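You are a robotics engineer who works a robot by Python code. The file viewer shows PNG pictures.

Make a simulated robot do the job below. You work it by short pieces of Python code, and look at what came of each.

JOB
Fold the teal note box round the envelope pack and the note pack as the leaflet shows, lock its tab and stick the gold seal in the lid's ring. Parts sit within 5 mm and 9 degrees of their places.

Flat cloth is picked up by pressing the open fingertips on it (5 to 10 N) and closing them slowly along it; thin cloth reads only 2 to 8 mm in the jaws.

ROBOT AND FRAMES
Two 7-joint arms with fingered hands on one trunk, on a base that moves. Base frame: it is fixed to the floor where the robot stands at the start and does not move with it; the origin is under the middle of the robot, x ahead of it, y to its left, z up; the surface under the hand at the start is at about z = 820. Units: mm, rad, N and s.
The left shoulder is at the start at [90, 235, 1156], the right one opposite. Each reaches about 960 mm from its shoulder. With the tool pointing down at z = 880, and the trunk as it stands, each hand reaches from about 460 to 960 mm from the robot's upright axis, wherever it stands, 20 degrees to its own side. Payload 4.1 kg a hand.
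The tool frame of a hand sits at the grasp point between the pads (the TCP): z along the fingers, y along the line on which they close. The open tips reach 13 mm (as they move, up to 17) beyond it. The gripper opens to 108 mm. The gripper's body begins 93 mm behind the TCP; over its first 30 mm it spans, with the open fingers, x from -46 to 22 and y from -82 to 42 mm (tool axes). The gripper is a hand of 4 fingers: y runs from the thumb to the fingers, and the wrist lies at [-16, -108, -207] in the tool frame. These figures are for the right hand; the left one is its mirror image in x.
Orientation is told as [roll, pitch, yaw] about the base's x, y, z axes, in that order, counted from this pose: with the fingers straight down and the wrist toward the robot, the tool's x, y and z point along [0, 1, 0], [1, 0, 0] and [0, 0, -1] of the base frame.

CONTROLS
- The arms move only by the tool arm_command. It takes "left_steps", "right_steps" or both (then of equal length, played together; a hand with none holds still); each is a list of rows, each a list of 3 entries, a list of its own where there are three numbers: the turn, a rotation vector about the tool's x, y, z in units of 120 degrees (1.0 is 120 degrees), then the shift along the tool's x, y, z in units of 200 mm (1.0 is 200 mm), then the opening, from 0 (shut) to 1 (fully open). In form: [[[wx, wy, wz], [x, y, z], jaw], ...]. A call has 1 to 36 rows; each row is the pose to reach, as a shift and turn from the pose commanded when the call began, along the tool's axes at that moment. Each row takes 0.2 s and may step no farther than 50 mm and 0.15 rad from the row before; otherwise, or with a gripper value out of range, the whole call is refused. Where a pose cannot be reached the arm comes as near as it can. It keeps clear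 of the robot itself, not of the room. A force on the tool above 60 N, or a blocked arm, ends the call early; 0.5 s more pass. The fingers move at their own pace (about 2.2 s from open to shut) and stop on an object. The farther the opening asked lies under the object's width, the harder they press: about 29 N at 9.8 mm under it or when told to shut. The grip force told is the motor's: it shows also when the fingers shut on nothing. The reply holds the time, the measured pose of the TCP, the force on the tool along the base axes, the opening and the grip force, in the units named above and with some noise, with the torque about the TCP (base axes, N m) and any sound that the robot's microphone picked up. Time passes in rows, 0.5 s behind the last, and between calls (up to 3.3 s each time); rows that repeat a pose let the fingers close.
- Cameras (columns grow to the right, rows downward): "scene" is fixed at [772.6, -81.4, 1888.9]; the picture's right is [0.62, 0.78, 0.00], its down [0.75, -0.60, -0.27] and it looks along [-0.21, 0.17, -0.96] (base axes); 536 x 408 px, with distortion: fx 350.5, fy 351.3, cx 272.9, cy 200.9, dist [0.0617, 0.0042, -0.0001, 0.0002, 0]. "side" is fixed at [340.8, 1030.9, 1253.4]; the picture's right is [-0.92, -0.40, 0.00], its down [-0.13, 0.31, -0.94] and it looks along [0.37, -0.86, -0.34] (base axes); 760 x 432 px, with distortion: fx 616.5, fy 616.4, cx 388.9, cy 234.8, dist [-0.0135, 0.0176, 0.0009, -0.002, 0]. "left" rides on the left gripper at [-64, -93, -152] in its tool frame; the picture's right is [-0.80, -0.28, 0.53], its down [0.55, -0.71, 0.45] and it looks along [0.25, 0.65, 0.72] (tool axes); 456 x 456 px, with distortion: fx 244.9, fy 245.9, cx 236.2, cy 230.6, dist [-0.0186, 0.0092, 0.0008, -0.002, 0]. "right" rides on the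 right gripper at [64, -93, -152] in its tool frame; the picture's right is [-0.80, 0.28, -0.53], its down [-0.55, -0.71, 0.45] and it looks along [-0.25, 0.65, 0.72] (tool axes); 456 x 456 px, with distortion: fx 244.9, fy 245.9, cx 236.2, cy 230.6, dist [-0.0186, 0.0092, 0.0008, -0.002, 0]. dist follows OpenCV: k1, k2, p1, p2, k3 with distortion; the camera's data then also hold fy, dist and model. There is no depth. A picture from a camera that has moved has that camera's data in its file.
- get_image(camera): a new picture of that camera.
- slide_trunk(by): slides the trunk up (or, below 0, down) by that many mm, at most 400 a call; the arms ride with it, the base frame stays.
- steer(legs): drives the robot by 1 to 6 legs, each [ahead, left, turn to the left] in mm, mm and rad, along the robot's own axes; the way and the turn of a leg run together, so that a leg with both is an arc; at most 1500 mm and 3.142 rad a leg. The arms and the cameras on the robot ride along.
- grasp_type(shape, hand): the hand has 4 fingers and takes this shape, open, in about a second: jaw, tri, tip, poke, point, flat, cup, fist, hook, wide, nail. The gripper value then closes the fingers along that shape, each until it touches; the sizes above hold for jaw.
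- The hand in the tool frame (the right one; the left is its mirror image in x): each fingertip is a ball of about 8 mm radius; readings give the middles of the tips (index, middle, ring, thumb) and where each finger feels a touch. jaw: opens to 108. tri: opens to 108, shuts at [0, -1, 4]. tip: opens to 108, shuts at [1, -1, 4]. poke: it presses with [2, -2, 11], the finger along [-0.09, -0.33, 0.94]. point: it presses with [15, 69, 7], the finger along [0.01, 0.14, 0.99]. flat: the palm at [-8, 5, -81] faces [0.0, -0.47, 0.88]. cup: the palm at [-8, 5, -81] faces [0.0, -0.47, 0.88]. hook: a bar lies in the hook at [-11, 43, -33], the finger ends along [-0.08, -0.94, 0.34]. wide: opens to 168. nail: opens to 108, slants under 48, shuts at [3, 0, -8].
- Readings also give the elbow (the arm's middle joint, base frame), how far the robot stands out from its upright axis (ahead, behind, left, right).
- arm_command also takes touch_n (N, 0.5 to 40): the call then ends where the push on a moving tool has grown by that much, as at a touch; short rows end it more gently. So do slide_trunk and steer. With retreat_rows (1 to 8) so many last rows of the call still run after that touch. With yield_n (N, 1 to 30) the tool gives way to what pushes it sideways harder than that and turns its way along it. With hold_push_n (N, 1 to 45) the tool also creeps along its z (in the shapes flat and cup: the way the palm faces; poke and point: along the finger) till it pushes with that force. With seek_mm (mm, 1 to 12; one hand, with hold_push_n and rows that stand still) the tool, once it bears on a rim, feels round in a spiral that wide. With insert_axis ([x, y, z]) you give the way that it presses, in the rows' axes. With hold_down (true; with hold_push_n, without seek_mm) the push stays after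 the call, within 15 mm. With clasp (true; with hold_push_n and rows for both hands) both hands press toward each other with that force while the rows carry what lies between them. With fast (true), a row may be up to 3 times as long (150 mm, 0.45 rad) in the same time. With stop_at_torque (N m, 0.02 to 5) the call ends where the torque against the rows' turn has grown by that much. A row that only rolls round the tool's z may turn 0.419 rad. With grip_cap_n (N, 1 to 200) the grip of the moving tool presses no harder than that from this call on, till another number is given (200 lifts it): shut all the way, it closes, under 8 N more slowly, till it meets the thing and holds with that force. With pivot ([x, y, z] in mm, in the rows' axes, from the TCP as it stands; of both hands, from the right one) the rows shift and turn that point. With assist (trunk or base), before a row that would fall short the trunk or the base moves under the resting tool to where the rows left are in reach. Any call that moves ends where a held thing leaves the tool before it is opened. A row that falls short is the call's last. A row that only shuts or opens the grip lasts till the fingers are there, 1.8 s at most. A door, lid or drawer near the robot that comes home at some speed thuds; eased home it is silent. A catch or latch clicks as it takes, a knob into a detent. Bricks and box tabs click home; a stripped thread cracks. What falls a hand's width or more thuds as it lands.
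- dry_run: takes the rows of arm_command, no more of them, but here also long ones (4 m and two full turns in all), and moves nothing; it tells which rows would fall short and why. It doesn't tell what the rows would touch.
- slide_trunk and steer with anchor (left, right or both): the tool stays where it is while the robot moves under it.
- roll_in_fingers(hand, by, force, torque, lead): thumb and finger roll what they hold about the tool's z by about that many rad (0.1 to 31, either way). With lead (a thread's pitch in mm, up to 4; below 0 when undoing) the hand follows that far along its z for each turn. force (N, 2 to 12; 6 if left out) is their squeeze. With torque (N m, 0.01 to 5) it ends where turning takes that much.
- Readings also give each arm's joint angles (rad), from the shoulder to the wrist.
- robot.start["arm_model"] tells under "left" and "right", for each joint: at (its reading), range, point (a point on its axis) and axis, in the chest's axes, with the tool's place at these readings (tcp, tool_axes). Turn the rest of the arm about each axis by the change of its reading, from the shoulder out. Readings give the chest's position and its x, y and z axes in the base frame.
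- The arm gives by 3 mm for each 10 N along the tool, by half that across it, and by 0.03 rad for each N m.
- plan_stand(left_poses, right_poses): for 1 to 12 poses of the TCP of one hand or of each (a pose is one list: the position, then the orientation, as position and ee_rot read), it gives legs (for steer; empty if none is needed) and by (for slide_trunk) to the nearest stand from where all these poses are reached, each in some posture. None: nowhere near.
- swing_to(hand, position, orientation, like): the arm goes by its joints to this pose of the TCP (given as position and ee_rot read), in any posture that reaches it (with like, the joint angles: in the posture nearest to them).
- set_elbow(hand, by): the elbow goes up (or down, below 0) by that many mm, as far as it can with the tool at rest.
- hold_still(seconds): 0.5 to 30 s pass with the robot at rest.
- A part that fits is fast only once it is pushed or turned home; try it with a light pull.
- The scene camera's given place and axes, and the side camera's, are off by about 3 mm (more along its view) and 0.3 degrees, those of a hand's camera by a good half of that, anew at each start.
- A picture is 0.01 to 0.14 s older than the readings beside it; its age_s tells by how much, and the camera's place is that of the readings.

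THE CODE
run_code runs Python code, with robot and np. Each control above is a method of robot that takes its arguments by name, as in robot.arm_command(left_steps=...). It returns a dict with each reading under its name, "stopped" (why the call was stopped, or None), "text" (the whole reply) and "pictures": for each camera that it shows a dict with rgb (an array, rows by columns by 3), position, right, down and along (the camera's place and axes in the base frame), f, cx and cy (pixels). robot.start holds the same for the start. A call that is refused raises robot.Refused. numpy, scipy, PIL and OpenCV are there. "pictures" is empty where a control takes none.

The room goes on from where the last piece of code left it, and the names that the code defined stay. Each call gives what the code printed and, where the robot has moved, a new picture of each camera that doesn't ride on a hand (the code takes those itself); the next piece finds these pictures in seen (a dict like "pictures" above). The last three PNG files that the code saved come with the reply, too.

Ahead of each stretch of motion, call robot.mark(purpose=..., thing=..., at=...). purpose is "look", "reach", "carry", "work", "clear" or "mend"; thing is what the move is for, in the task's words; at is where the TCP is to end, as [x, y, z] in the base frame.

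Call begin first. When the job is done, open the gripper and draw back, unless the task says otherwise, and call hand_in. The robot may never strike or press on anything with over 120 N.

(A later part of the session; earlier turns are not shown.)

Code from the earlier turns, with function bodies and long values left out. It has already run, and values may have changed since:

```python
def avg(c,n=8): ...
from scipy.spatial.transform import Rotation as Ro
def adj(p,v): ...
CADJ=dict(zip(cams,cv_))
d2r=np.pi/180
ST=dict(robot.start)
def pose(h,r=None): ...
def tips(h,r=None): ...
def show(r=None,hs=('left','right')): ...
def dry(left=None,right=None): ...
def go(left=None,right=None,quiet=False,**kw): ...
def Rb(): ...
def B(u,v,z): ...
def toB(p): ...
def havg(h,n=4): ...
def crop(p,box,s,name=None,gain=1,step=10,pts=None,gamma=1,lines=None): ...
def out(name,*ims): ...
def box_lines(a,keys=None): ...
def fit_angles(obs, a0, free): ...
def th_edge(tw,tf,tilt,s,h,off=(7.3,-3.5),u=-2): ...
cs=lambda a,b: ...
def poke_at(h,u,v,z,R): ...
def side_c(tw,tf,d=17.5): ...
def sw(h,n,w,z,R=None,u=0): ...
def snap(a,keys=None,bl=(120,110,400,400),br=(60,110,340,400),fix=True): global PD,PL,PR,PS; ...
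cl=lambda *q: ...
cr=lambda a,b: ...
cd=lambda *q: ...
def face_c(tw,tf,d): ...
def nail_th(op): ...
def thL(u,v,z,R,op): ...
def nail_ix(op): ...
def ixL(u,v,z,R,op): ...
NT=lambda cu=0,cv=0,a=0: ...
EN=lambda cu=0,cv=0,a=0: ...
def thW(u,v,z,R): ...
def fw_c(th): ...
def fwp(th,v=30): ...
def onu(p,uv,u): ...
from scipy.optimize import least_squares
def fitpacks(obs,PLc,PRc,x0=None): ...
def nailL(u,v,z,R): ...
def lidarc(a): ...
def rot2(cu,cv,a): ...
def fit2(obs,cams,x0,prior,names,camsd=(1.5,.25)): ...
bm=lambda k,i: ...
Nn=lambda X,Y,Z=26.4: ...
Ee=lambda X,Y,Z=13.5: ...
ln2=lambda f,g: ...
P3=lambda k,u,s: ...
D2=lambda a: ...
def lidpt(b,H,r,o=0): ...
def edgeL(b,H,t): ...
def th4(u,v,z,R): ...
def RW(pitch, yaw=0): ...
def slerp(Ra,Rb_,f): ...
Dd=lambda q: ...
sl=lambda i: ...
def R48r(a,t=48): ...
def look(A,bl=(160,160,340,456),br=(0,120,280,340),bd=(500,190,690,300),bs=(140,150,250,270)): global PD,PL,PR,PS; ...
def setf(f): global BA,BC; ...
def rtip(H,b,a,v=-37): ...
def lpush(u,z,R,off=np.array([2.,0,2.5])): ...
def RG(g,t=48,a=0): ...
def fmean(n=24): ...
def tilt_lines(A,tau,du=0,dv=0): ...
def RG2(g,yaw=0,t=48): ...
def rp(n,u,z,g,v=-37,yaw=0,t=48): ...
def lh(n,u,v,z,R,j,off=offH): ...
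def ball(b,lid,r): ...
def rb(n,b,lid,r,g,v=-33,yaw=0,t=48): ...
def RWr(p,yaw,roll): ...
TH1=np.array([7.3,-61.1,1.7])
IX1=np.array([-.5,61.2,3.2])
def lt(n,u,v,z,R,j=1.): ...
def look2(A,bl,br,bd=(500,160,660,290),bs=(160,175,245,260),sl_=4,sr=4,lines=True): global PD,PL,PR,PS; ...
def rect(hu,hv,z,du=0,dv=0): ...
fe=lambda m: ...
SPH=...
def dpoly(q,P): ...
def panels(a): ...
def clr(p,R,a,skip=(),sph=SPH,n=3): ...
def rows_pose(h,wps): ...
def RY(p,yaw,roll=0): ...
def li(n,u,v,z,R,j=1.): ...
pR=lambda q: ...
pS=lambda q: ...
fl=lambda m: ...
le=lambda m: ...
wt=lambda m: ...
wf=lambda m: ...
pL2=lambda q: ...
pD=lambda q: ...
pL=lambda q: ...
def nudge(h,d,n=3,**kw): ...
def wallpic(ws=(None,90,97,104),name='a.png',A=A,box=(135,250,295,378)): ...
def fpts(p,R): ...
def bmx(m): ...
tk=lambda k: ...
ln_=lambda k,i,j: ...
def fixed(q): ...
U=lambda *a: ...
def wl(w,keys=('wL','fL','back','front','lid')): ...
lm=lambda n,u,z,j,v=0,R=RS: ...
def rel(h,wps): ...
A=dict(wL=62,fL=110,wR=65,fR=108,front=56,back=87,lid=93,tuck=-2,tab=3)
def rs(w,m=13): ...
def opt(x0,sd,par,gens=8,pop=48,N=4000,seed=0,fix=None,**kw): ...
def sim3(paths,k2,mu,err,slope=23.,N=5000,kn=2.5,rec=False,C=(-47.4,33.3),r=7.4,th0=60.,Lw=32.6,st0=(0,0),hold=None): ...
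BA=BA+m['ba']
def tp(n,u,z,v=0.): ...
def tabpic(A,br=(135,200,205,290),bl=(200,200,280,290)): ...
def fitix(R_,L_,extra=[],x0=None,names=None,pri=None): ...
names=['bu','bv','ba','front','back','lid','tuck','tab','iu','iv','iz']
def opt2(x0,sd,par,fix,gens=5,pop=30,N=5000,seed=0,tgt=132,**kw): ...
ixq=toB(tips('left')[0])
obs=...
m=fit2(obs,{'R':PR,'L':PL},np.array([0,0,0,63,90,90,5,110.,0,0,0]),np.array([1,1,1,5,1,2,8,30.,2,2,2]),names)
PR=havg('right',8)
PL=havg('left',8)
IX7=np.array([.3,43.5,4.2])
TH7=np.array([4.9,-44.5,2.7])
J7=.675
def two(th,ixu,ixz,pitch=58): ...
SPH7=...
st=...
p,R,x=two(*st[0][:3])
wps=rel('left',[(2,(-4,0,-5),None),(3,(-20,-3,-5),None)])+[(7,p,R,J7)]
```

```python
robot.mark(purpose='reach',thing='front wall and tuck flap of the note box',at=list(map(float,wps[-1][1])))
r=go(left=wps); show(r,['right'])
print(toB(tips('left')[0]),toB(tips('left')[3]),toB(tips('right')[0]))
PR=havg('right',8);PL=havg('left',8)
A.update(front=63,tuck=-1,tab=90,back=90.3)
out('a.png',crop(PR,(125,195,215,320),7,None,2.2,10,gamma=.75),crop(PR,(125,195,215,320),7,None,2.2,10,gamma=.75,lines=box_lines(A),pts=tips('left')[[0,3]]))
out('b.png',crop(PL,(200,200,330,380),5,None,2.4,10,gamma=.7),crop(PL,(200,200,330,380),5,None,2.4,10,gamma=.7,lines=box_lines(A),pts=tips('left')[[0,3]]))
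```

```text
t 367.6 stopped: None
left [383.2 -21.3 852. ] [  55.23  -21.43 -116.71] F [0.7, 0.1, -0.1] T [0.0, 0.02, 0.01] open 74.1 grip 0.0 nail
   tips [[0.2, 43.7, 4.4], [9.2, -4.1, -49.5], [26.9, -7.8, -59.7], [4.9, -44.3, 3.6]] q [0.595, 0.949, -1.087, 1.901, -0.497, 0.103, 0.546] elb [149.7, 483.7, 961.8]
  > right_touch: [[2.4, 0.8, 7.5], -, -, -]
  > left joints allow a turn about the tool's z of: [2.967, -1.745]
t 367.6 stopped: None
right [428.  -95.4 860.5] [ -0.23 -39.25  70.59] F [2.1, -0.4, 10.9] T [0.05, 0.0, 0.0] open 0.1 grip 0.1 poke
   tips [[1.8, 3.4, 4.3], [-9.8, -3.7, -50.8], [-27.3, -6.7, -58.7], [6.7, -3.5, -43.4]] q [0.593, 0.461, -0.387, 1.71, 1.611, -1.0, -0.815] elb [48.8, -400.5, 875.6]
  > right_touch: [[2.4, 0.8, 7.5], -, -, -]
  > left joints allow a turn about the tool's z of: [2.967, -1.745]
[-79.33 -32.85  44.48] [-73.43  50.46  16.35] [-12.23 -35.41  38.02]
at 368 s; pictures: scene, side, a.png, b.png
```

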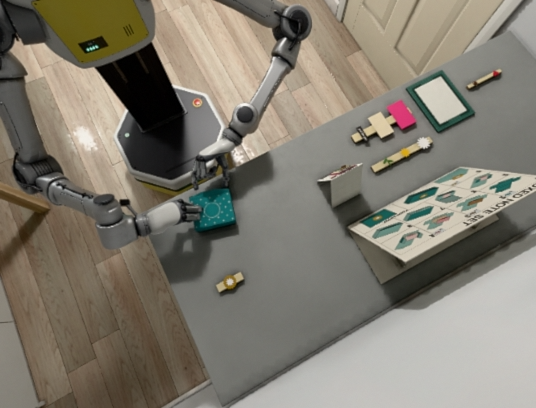

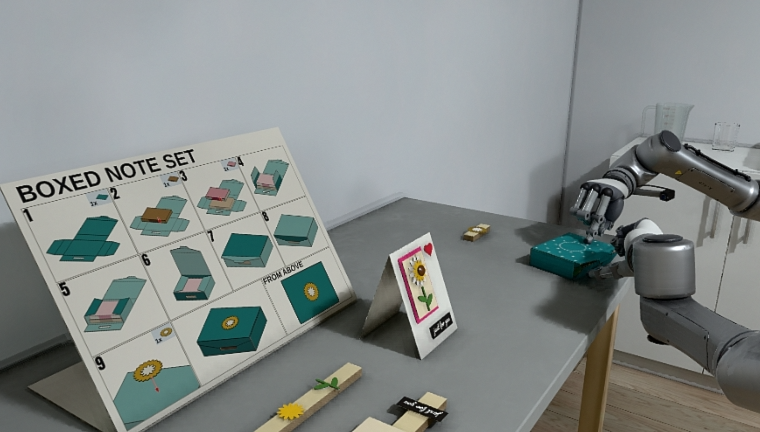

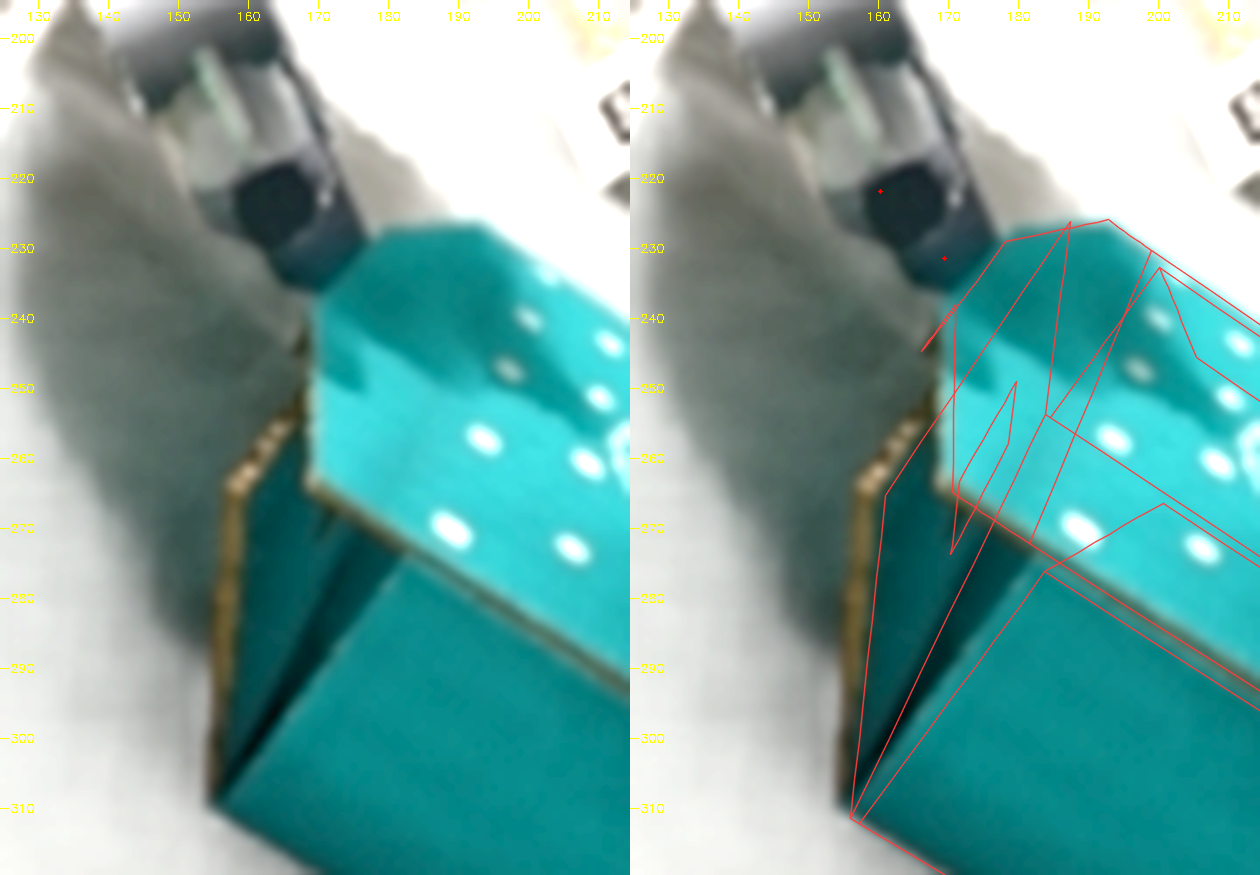

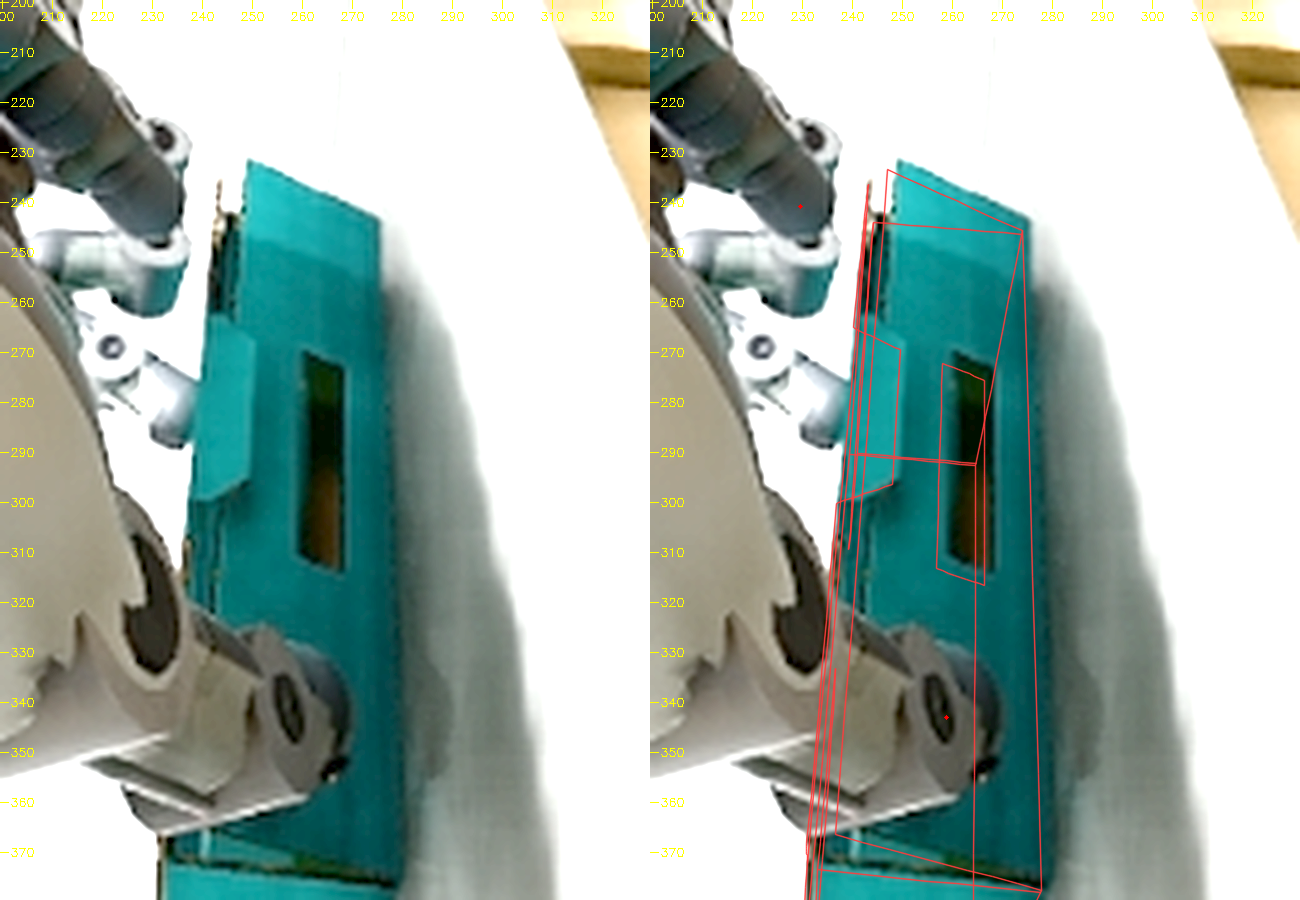

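```python
out('b.png',crop(PL,(218,225,283,320),10,None,2.2,10,gamma=.75),crop(PL,(225,320,290,390),10,None,2.2,10,gamma=.75))
ixq=toB(tips('left')[0])
obs=[('R',U(158.3,263.5),bm('front',2)),('R',U(154.8,309.7),bm('front',3)),('R',U(169,263.8),tk('cR')),('R',U(169,238),tk('rR')),('R',U(166.7,245.5),tk('tR')),('R',U(193.5,226.3),tk('cL')),('R',U(186,274.3),ln_('lid',2,3)),('R',U(212,291.3),ln_('lid',2,3)),
('L',U(248.7,231.6),bm('front',2)),('L',U(275,243),bm('front',3)),('L',U(259.7,269.8),sl(2)),('L',U(268,273),sl(3)),('L',U(268,314.3),sl(0)),('L',U(258.6,310.8),sl(1)),('L',U(250.3,267.5),tk('tR')),('L',U(249,295.3),tk('tL')),('L',U(238.5,300),tk('rL')),('L',U(241.5,262.3),tk('rR')),('L',U(243.3,235.5),tk('cR')),('L',U(278.5,376),bm('front',0)),
('L',U(229.3,241),lambda m:fixed(ixq+[m['iu'],m['iv'],m['iz']])(m)),('R',U(163.5,221.5),lambda m:fixed(ixq+[m['iu'],m['iv'],m['iz']])(m))]
m=fit2(obs,{'R':PR,'L':PL},np.array([0,0,0,62,90,90,0,90.,0,0,0]),np.array([2,2,1,5,1,2,8,30.,2,2,2]),names)
print({k:np.round(v,1) for k,v in bmx(m)['tk'].items()}); print('index in box',fixed(ixq+[m['iu'],m['iv'],m['iz']])(m), 'reading',ixq)
```

```text
cams [-0.4 -0.6 -0.  -0.   0.   0.1  0.6  0.6  0.3 -0.1 -0.   0. ]
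{'bu': (-1.1, 1.2), 'bv': (-0.7, 1.1), 'ba': (-0.6, 0.4), 'front': (61.5, 0.8), 'back': (90.1, 0.6), 'lid': (90.1, 0.7), 'tuck': (-0.2, 1.7), 'tab': (93.7, 4.0), 'iu': (1.0, 1.1), 'iv': (0.6, 1.3), 'iz': (1.0, 0.5)}
[[-0.0, 0.1], [-0.1, 0.3], [0.3, -0.3], [1.4, -0.0], [-0.4, -0.0], [-0.3, -0.3], [-0.1, 0.0], [0.1, 0.0], [-0.5, -0.7], [-0.2, 0.6], [-0.2, -0.2], [-0.1, 0.2], [0.0, 0.1], [-0.1, 0.1], [0.9, 0.4], [0.6, 0.7], [-0.8, 0.0], [-0.3, -0.1], [0.7, -1.0], [0.2, -0.4], [-0.1, 0.0], [-0.1, 0.1]]
{'cL': array([-56.1,  62. ,  33.4]), 'cR': array([-56.1, -62. ,  33.4]), 'rL': array([-66.3,  18.2,  33.4]), 'rR': array([-66.3, -18.2,  33.4]), 'tL': array([-65.7,  13.5,  24.4]), 'tR': array([-65.7, -13.5,  24.4]), 'h2': array([-47.6,   0. ,  33.4]), 'h4': array([-66.3,   0. ,  33.4]), 'h5': array([-65.7,   0. ,  24.4])}
index in box [-76.89 -32.39  45.5 ] reading [-79.33 -32.85  44.48]
at 368 s; pictures: b.png
```

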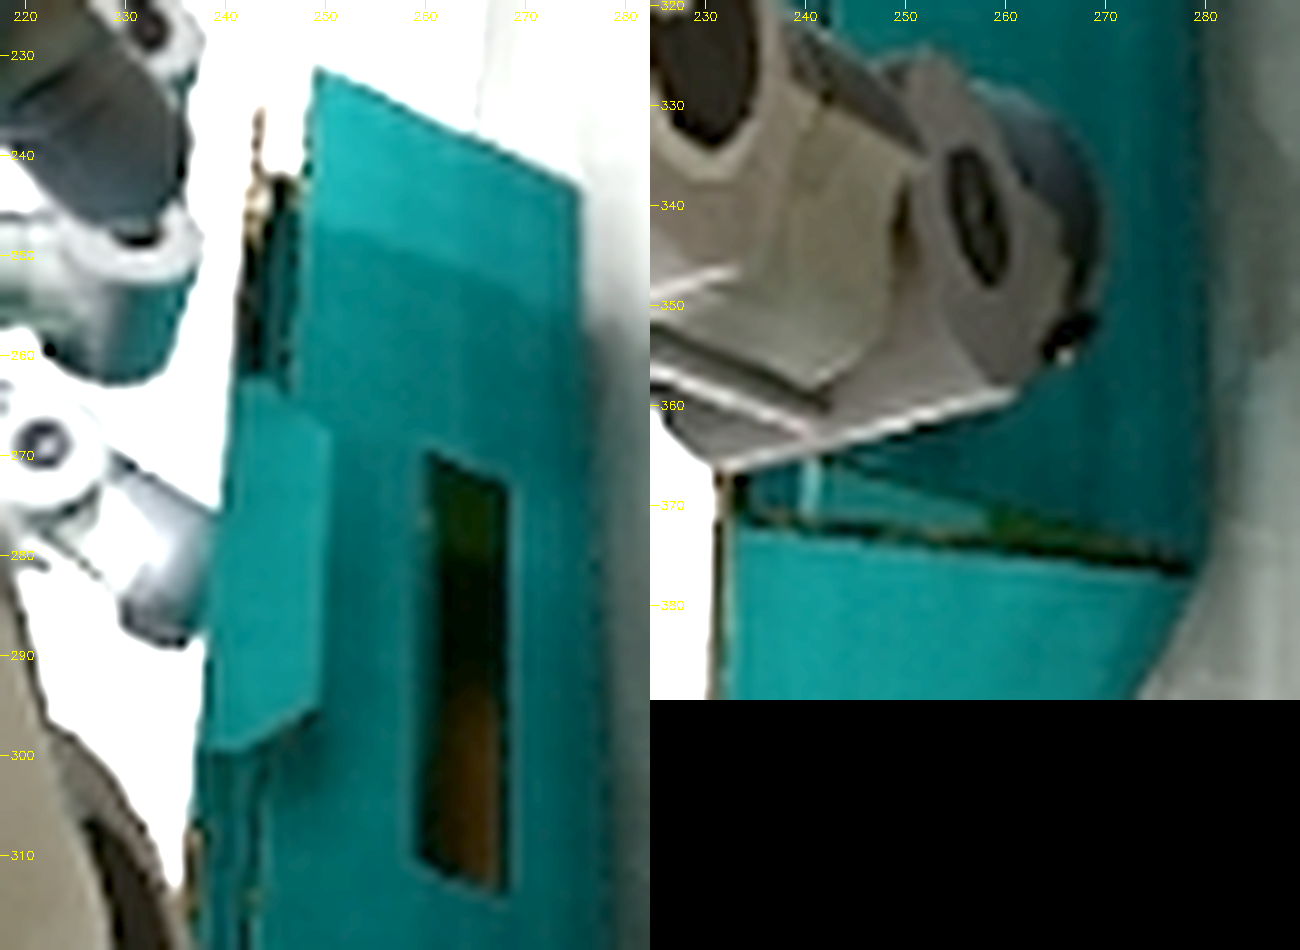

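```python
BC=B(m['bu'],m['bv'],0); BA=BA+m['ba']; print(BC,BA)
def w2(n,th,iu,iz): p,R,x=two(th,iu,iz); return (n,p,R,J7)
wps=[w2(2,(-64.5,53,14),-70,43.5),w2(3,(-54.8,53,15.5),-60,42.5),w2(3,(-54.6,53,13),-61.5,33),w2(3,(-54.6,53,12),-61,27.5)]
robot.mark(purpose='work',thing='tuck flap of the note box (fold down over the front wall)',at=list(map(float,wps[-1][1])))
r=go(left=wps); show(r,['right'])
print(toB(tips('left')[0]),toB(tips('left')[3]),toB(tips('right')[0]))
PR=havg('right',8);PL=havg('left',8)
A.update(front=90,tuck=52,tab=94,back=90.2)
def tuckpic():
    out('a.png',crop(PR,(135,215,215,320),8,None,2.2,10,gamma=.75),crop(PR,(135,215,215,320),8,None,2.2,10,gamma=.75,lines=box_lines(A),pts=tips('left')[[0,3]]))
    out('b.png',crop(PL,(200,210,300,380),6,None,2.4,10,gamma=.7),crop(PL,(200,210,300,380),6,None,2.4,10,gamma=.7,lines=box_lines(A),pts=tips('left')[[0,3]]))
tuckpic()
```

```text
[452.36 -62.58 821.3 ] -24.63463082663413
t 370.3 stopped: None
left [398.5 -26.3 843.9] [  57.18  -13.98 -118.03] F [-1.6, 0.8, 4.6] T [-0.26, 0.06, 0.02] open 73.1 grip 0.0 nail
   tips [[0.0, 45.8, 4.6], [8.7, -4.1, -50.5], [26.9, -7.8, -59.7], [4.7, -43.2, 3.1]] q [0.703, 0.958, -1.196, 1.861, -0.541, 0.059, 0.539] elb [176.5, 473.0, 984.3]
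  > left_touch: [[-3.5, 50.1, 12.4], -, -, [10.6, -48.5, 11.1]]
  > right_touch: [[1.5, 1.4, 7.7], -, -, -]
  > left joints allow a turn about the tool's z of: [2.443, -1.745]
t 370.3 stopped: None
right [427.9 -95.5 860.5] [ -0.4  -39.42  70.53] F [1.6, -0.8, 10.7] T [0.05, -0.05, -0.01] open 0.1 grip 0.1 poke
   tips [[1.8, 3.4, 4.3], [-9.8, -3.7, -50.8], [-27.3, -6.7, -58.7], [6.7, -3.5, -43.4]] q [0.595, 0.461, -0.387, 1.709, 1.611, -1.0, -0.817] elb [46.8, -396.5, 876.7]
  > left_touch: [[-3.5, 50.1, 12.4], -, -, [10.6, -48.5, 11.1]]
  > right_touch: [[1.5, 1.4, 7.7], -, -, -]
  > left joints allow a turn about the tool's z of: [2.443, -1.745]
[-62.88 -34.67  31.25] [-56.42  52.62  14.37] [-10.75 -34.94  38.03]
at 371 s; pictures: scene, side, a.png, b.png
```

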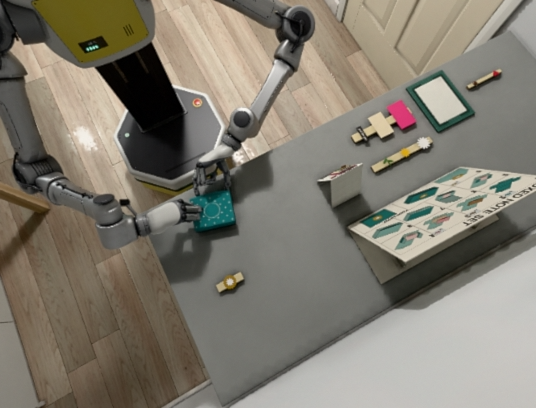

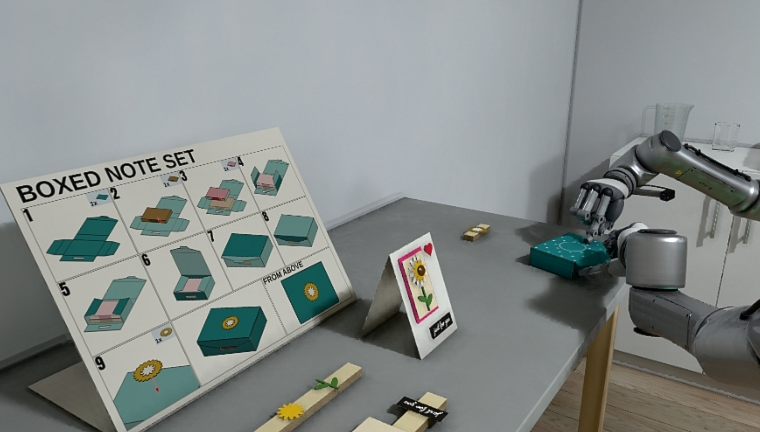

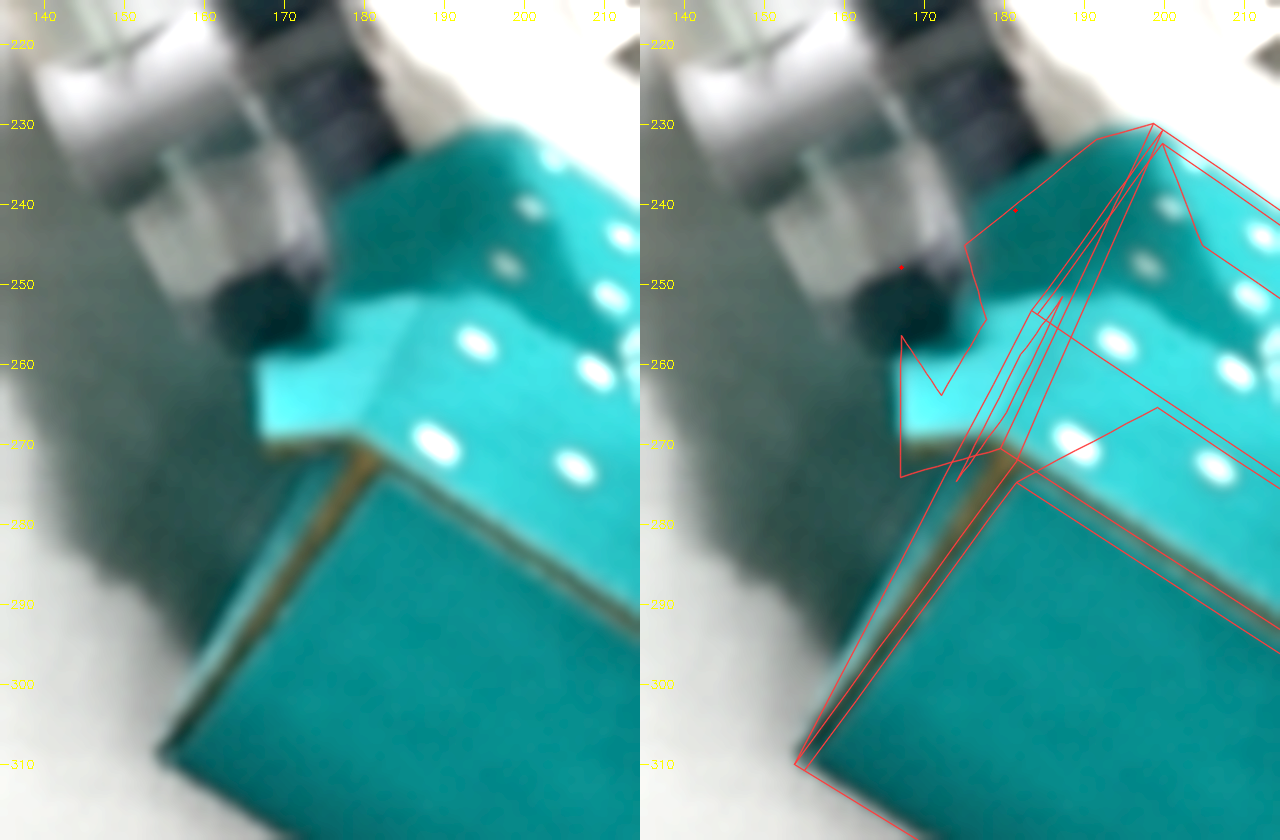

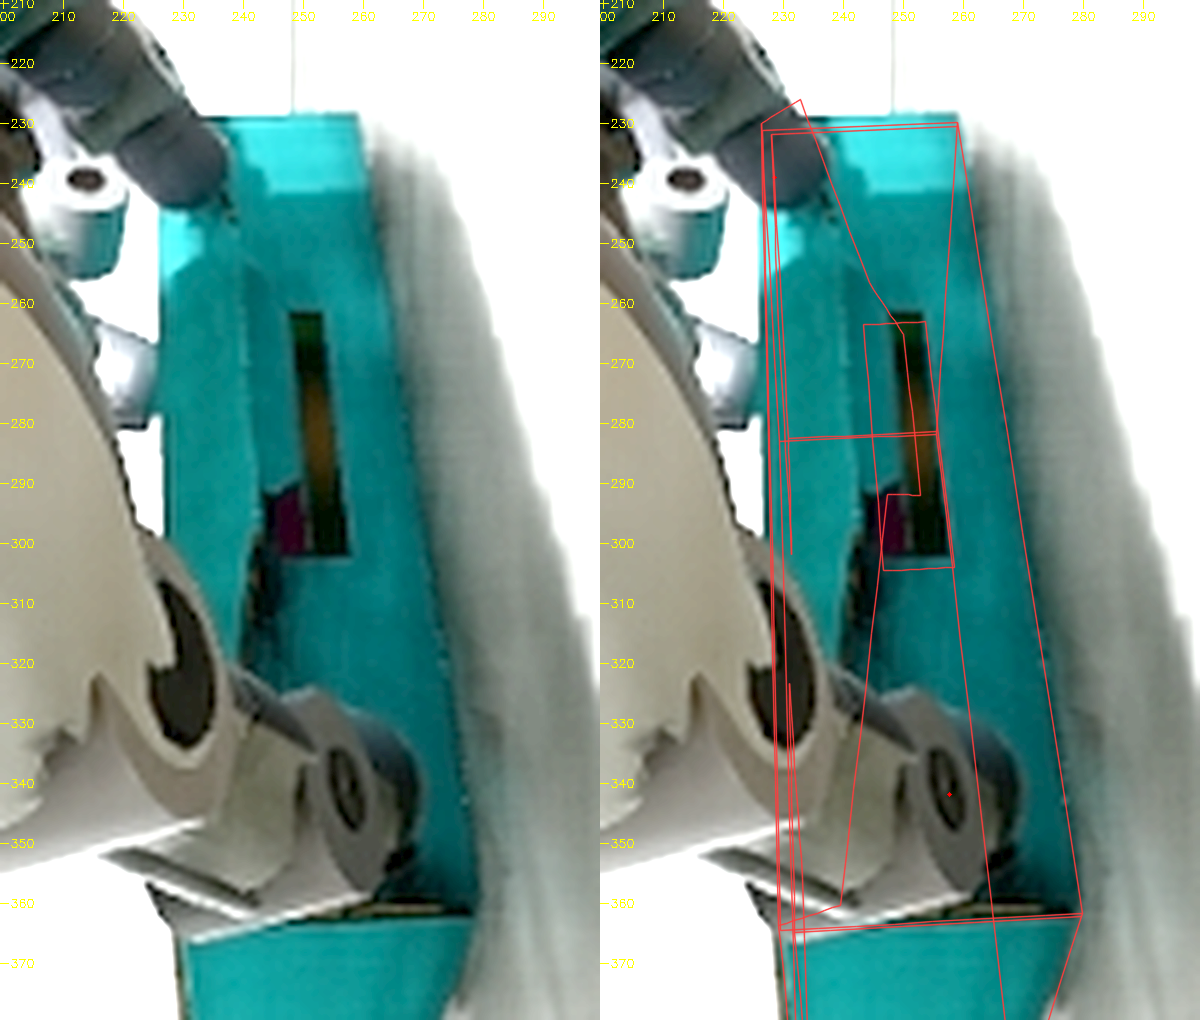

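```python
wps=[w2(2,(-55.4,53,13),-62,27.3),w2(3,(-55.4,53,12.5),-60,24),w2(4,(-55.8,53,12.5),-56.3,22)]
robot.mark(purpose='work',thing='lock tab (into the slot of the front wall)',at=list(map(float,wps[-1][1])))
r=go(left=wps); show(r,['right'])
print(toB(tips('left')[0]),toB(tips('left')[3]),toB(tips('right')[0]))
PR=havg('right',8);PL=havg('left',8)
A.update(front=90,tuck=88,tab=94,back=90.2)
tuckpic()
```

```text
t 372.9 stopped: None
left [399.8 -28.4 836.6] [  57.52   -8.77 -114.71] F [-5.6, 4.3, 3.0] T [-0.14, 0.02, -0.32] open 74.1 grip 0.0 nail
   tips [[-0.6, 43.9, 3.8], [8.8, -4.0, -50.6], [26.5, -6.9, -60.5], [4.7, -43.2, 3.1]] q [0.819, 0.976, -1.351, 1.901, -0.562, -0.113, 0.572] elb [200.1, 465.1, 1011.1]
  > left_touch: [[5.2, 46.8, 11.4], -, -, -]
  > right_touch: [[1.9, 0.7, 7.5], -, -, -]
  > left joints allow a turn about the tool's z of: [1.222, -1.571]
  > heard: click
t 372.9 stopped: None
right [428.1 -95.4 860.6] [ -0.4  -39.3   70.53] F [2.9, -1.7, 10.0] T [0.09, -0.01, -0.02] open 0.1 grip 0.0 poke
   tips [[1.8, 3.4, 4.3], [-9.8, -3.7, -50.8], [-27.3, -6.7, -58.7], [6.7, -3.5, -43.4]] q [0.595, 0.461, -0.387, 1.709, 1.611, -1.0, -0.817] elb [46.8, -396.5, 876.7]
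  > left_touch: [[5.2, 46.8, 11.4], -, -, -]
  > right_touch: [[1.9, 0.7, 7.5], -, -, -]
  > left joints allow a turn about the tool's z of: [1.222, -1.571]
  > heard: click
[-59.19 -34.62  19.47] [-56.83  52.2   10.99] [-10.61 -34.77  38.12]
at 373 s; pictures: scene, side, a.png, b.png
```

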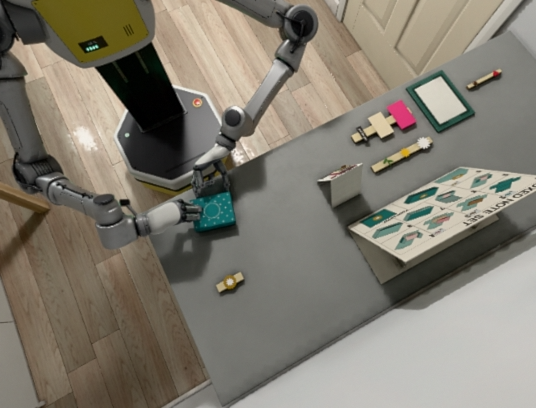

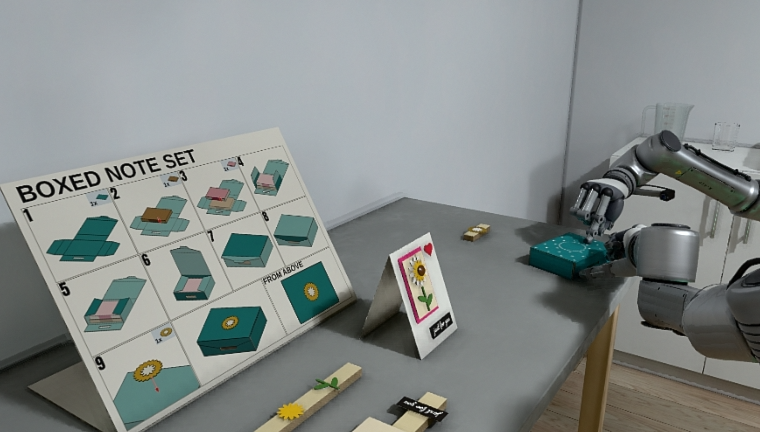

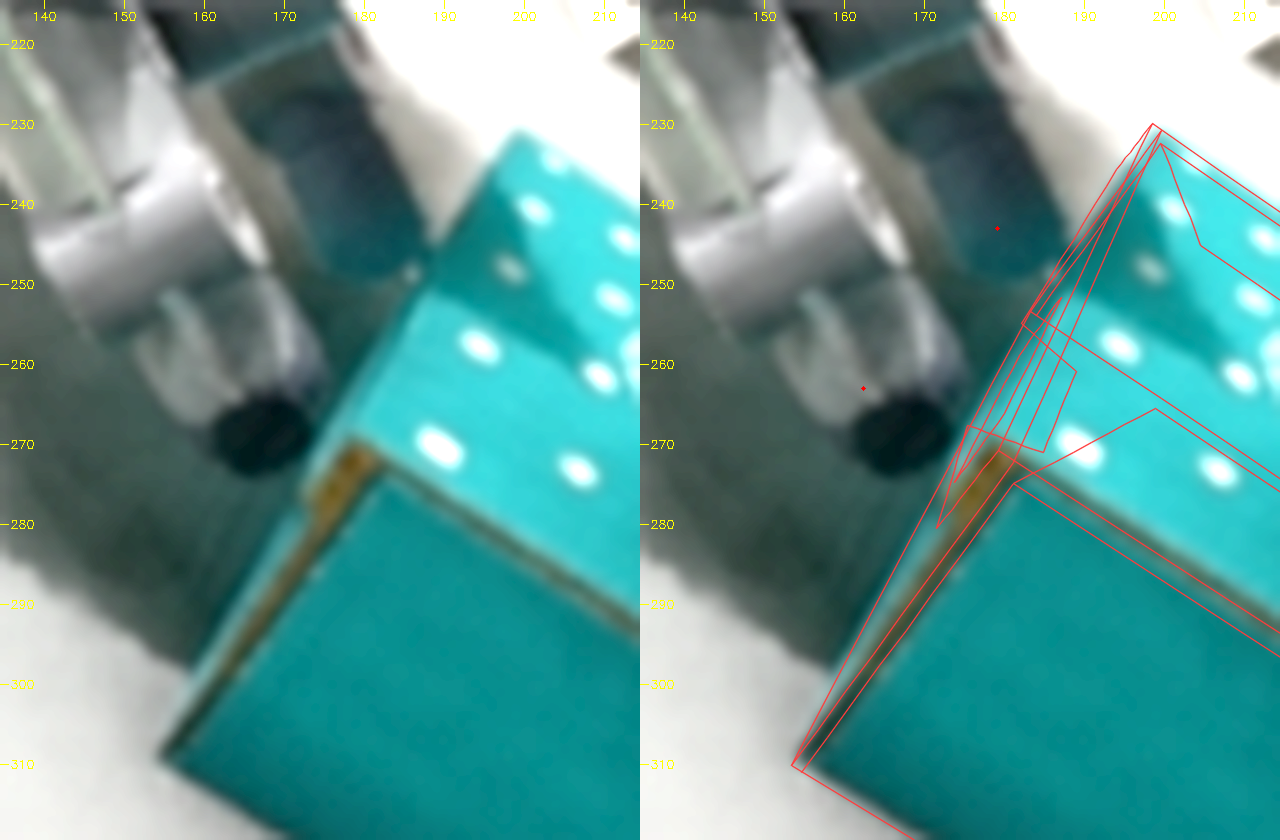

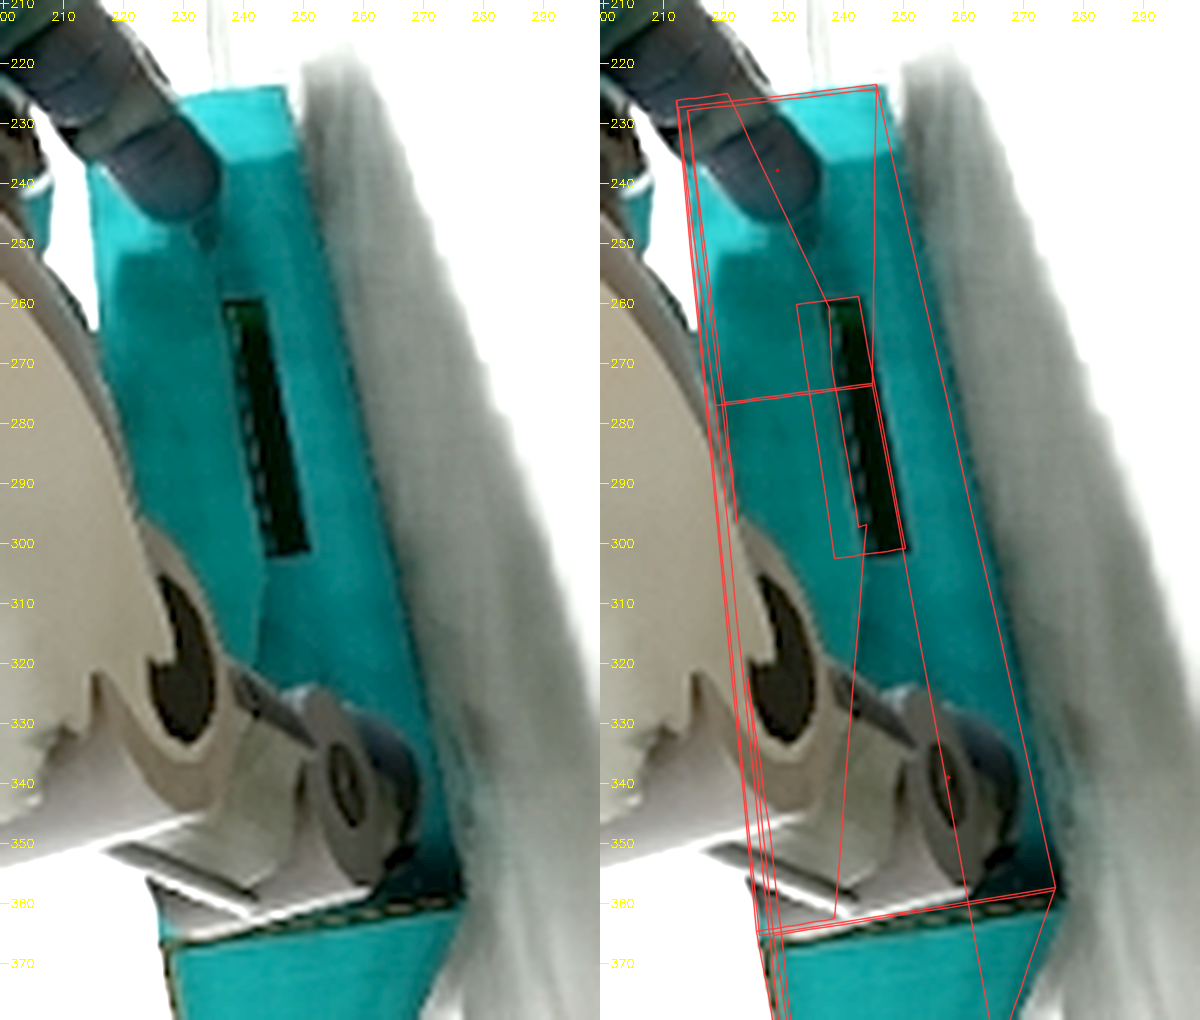

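```python
wps=rel('left',[(3,(-7,0,1.5),None),(4,(-45,8,14),None)])
robot.mark(purpose='clear',thing='tuck flap of the note box',at=list(map(float,wps[-1][1])))
r=go(left=wps); show(r,['right'])
PR=havg('right',8);PL=havg('left',8)
out('a.png',crop(PR,(135,215,215,320),8,None,2.2,10,gamma=.75),crop(PR,(135,215,215,320),8,None,2.2,10,gamma=.75,lines=box_lines(A)))
out('b.png',crop(PL,(200,210,310,390),5,None,2.2,10,gamma=.7),crop(PL,(200,210,310,390),5,None,2.2,10,gamma=.7,lines=box_lines(A)))
```

```text
t 374.7 stopped: None
left [365.3  -5.2 849.1] [  57.41   -8.54 -114.13] F [0.1, -0.3, 0.6] T [0.0, -0.01, -0.02] open 74.3 grip 0.1 nail
   tips [[-0.6, 43.9, 3.8], [8.8, -4.0, -50.6], [26.5, -6.9, -60.5], [4.7, -43.2, 3.1]] q [0.789, 1.068, -1.37, 2.049, -0.576, -0.187, 0.574] elb [180.6, 494.0, 1025.6]
  > right_touch: [[1.7, 0.6, 7.7], -, -, -]
  > left joints allow a turn about the tool's z of: [1.222, -1.745]
t 374.7 stopped: None
right [428.2 -95.6 860.5] [ -0.4  -39.42  70.53] F [2.1, -1.2, 10.4] T [0.07, -0.01, 0.01] open 0.1 grip 0.0 poke
   tips [[1.8, 3.4, 4.3], [-9.8, -3.7, -50.8], [-27.3, -6.7, -58.7], [6.7, -3.5, -43.4]] q [0.593, 0.461, -0.387, 1.71, 1.611, -1.0, -0.817] elb [46.3, -401.6, 880.5]
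  > right_touch: [[1.7, 0.6, 7.7], -, -, -]
  > left joints allow a turn about the tool's z of: [1.222, -1.745]
at 375 s; pictures: scene, side, a.png, b.png
```

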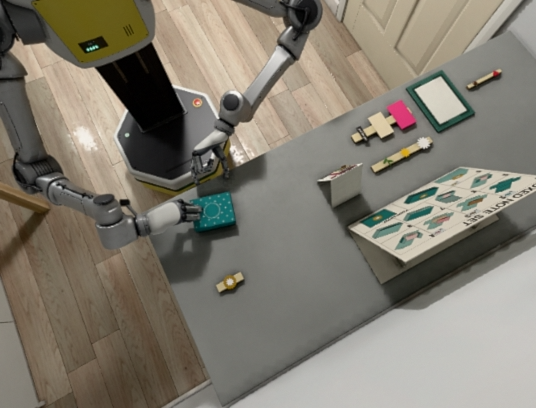

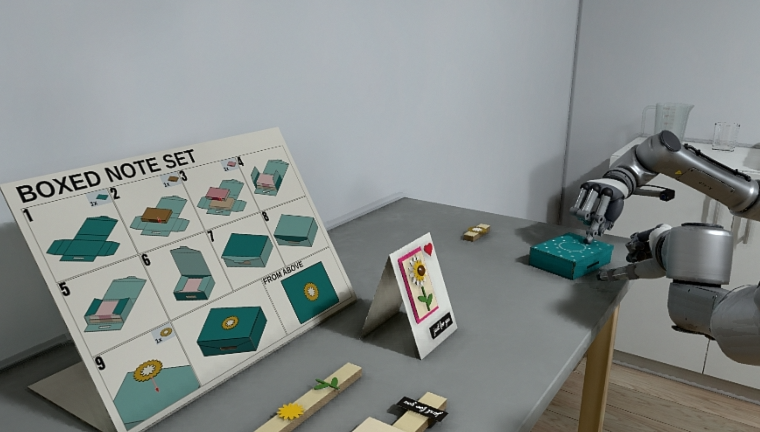

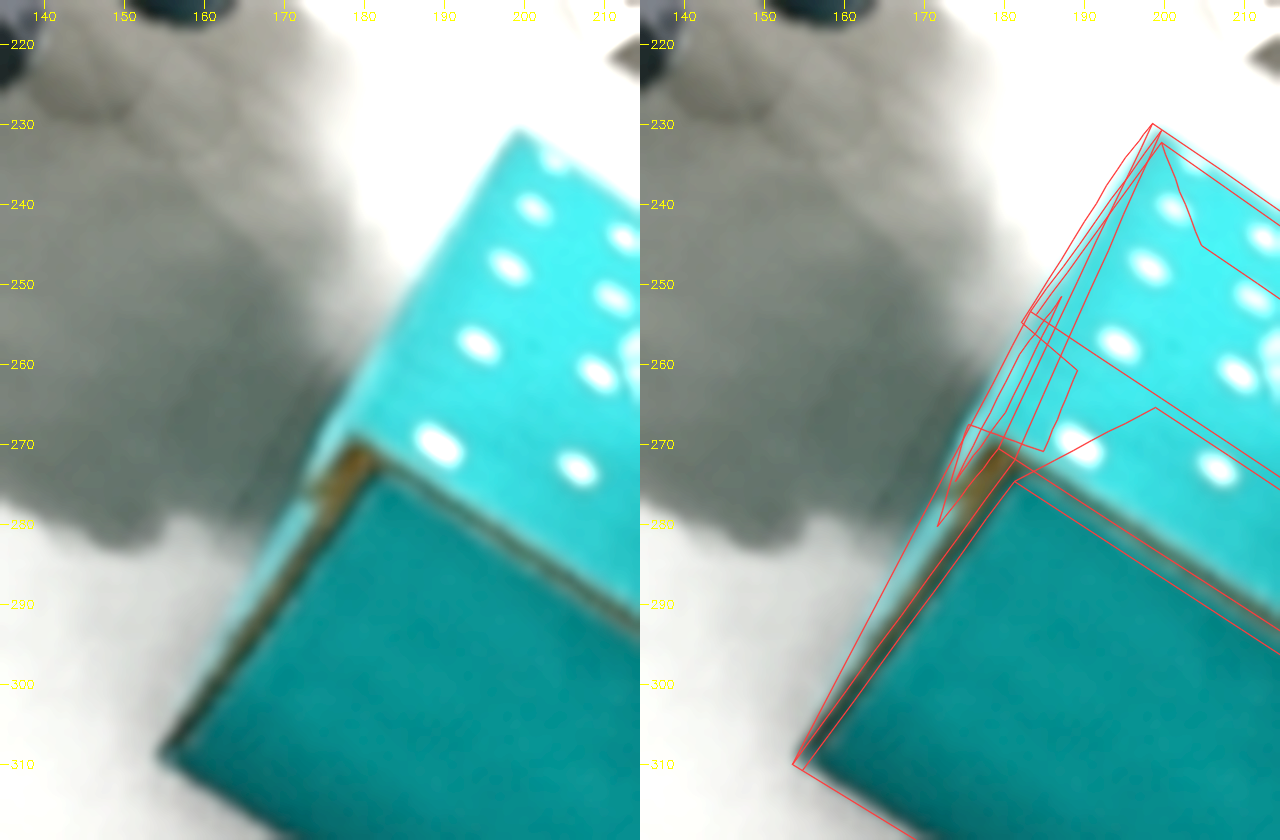

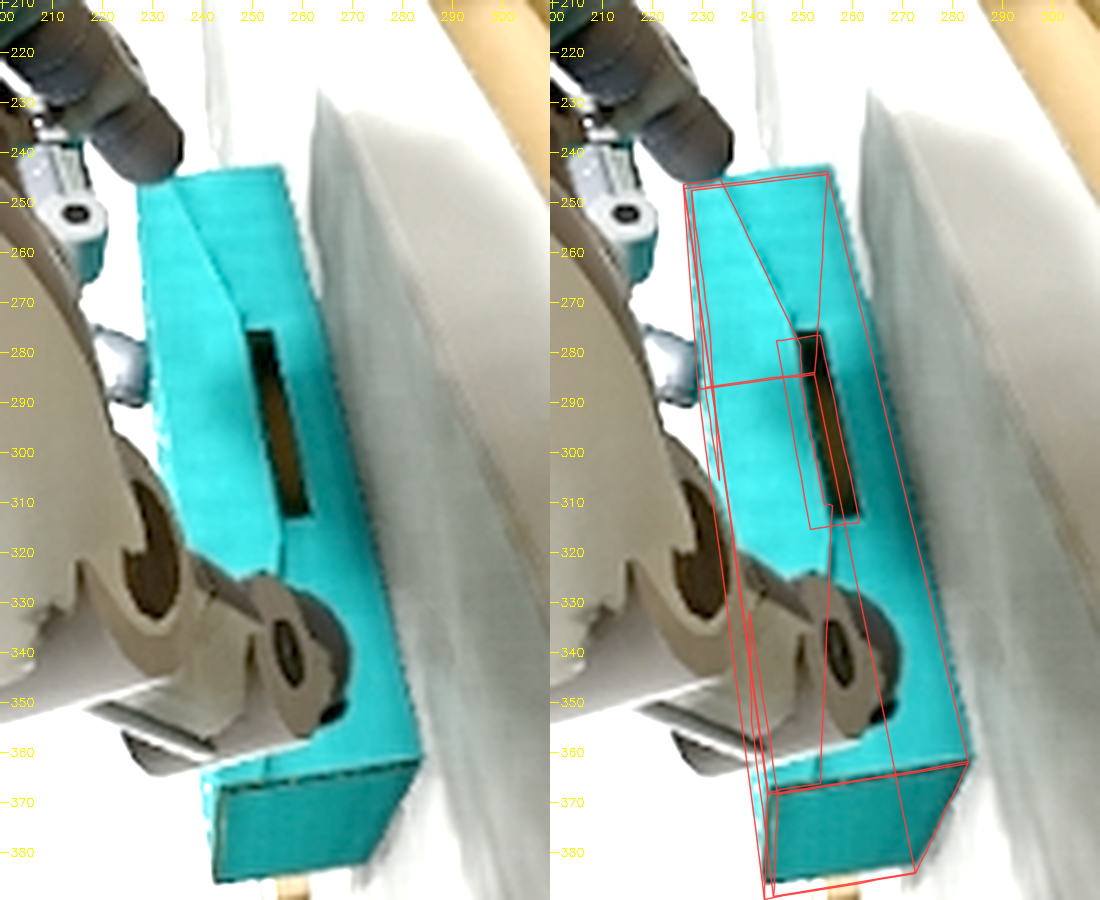

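```python
PD=adj(avg('side',12),CADJ['side']); PS=adj(avg('scene',12),CADJ['scene'])
out('a.png',crop(PD,(75,335,215,432),7,None,1.6,20),crop(PD,(265,245,360,335),7,None,1.6,20))
SE=np.array([653.4,-147.7,834.4]); circ=lambda c,r:[np.array(c)+r*np.array([np.cos(t),np.sin(t),0]) for t in np.linspace(0,2*np.pi,25)]
out('b.png',crop(PS,(208,262,252,302),14,None,1.6,10),crop(PS,(208,262,252,302),14,None,1.6,10,lines=[circ(SE,19)]),crop(PD,(455,215,500,250),12,None,1.6,10,lines=[circ(SE,19)]))
def RD(yaw,tilt=0):
    """fingers down, wrist toward the robot; tilt>0 points the fingers ahead"""
    return Ro.from_euler('z',yaw*d2r).as_matrix()@Ro.from_euler('y',-tilt*d2r).as_matrix()@np.array([[0,1,0],[1,0,0],[0,0,-1.]]).T
print(RD(0))
eul=lambda R:Ro.from_matrix(R@RD(0).T).as_euler('xyz').tolist()
print(eul(pose('right')[1]),ST['right_ee_rot'])
for yaw in(-10.5,0,10): 
    print(yaw,robot.plan_stand(right_poses=[[653.4,-147.7,836]+eul(RD(yaw)),[653.4,-147.7,900]+eul(RD(yaw)),[452,-62,858]+eul(RD(yaw-14))])['text'])
```

```text
[[ 0.  1.  0.]
 [ 1.  0.  0.]
 [ 0.  0. -1.]]
[-0.006999999999999784, -0.6879999999999998, 1.2309999999999999] [-0.007, -0.688, 1.231]
-10.5 legs: [[150.0, 0.0, 0.0]]
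by: 0.0
0 legs: [[150.0, 0.0, 0.0]]
by: 0.0
10 legs: [[150.0, 0.0, 0.0]]
by: 0.0
at 375 s; pictures: scene, side, a.png, b.png
```

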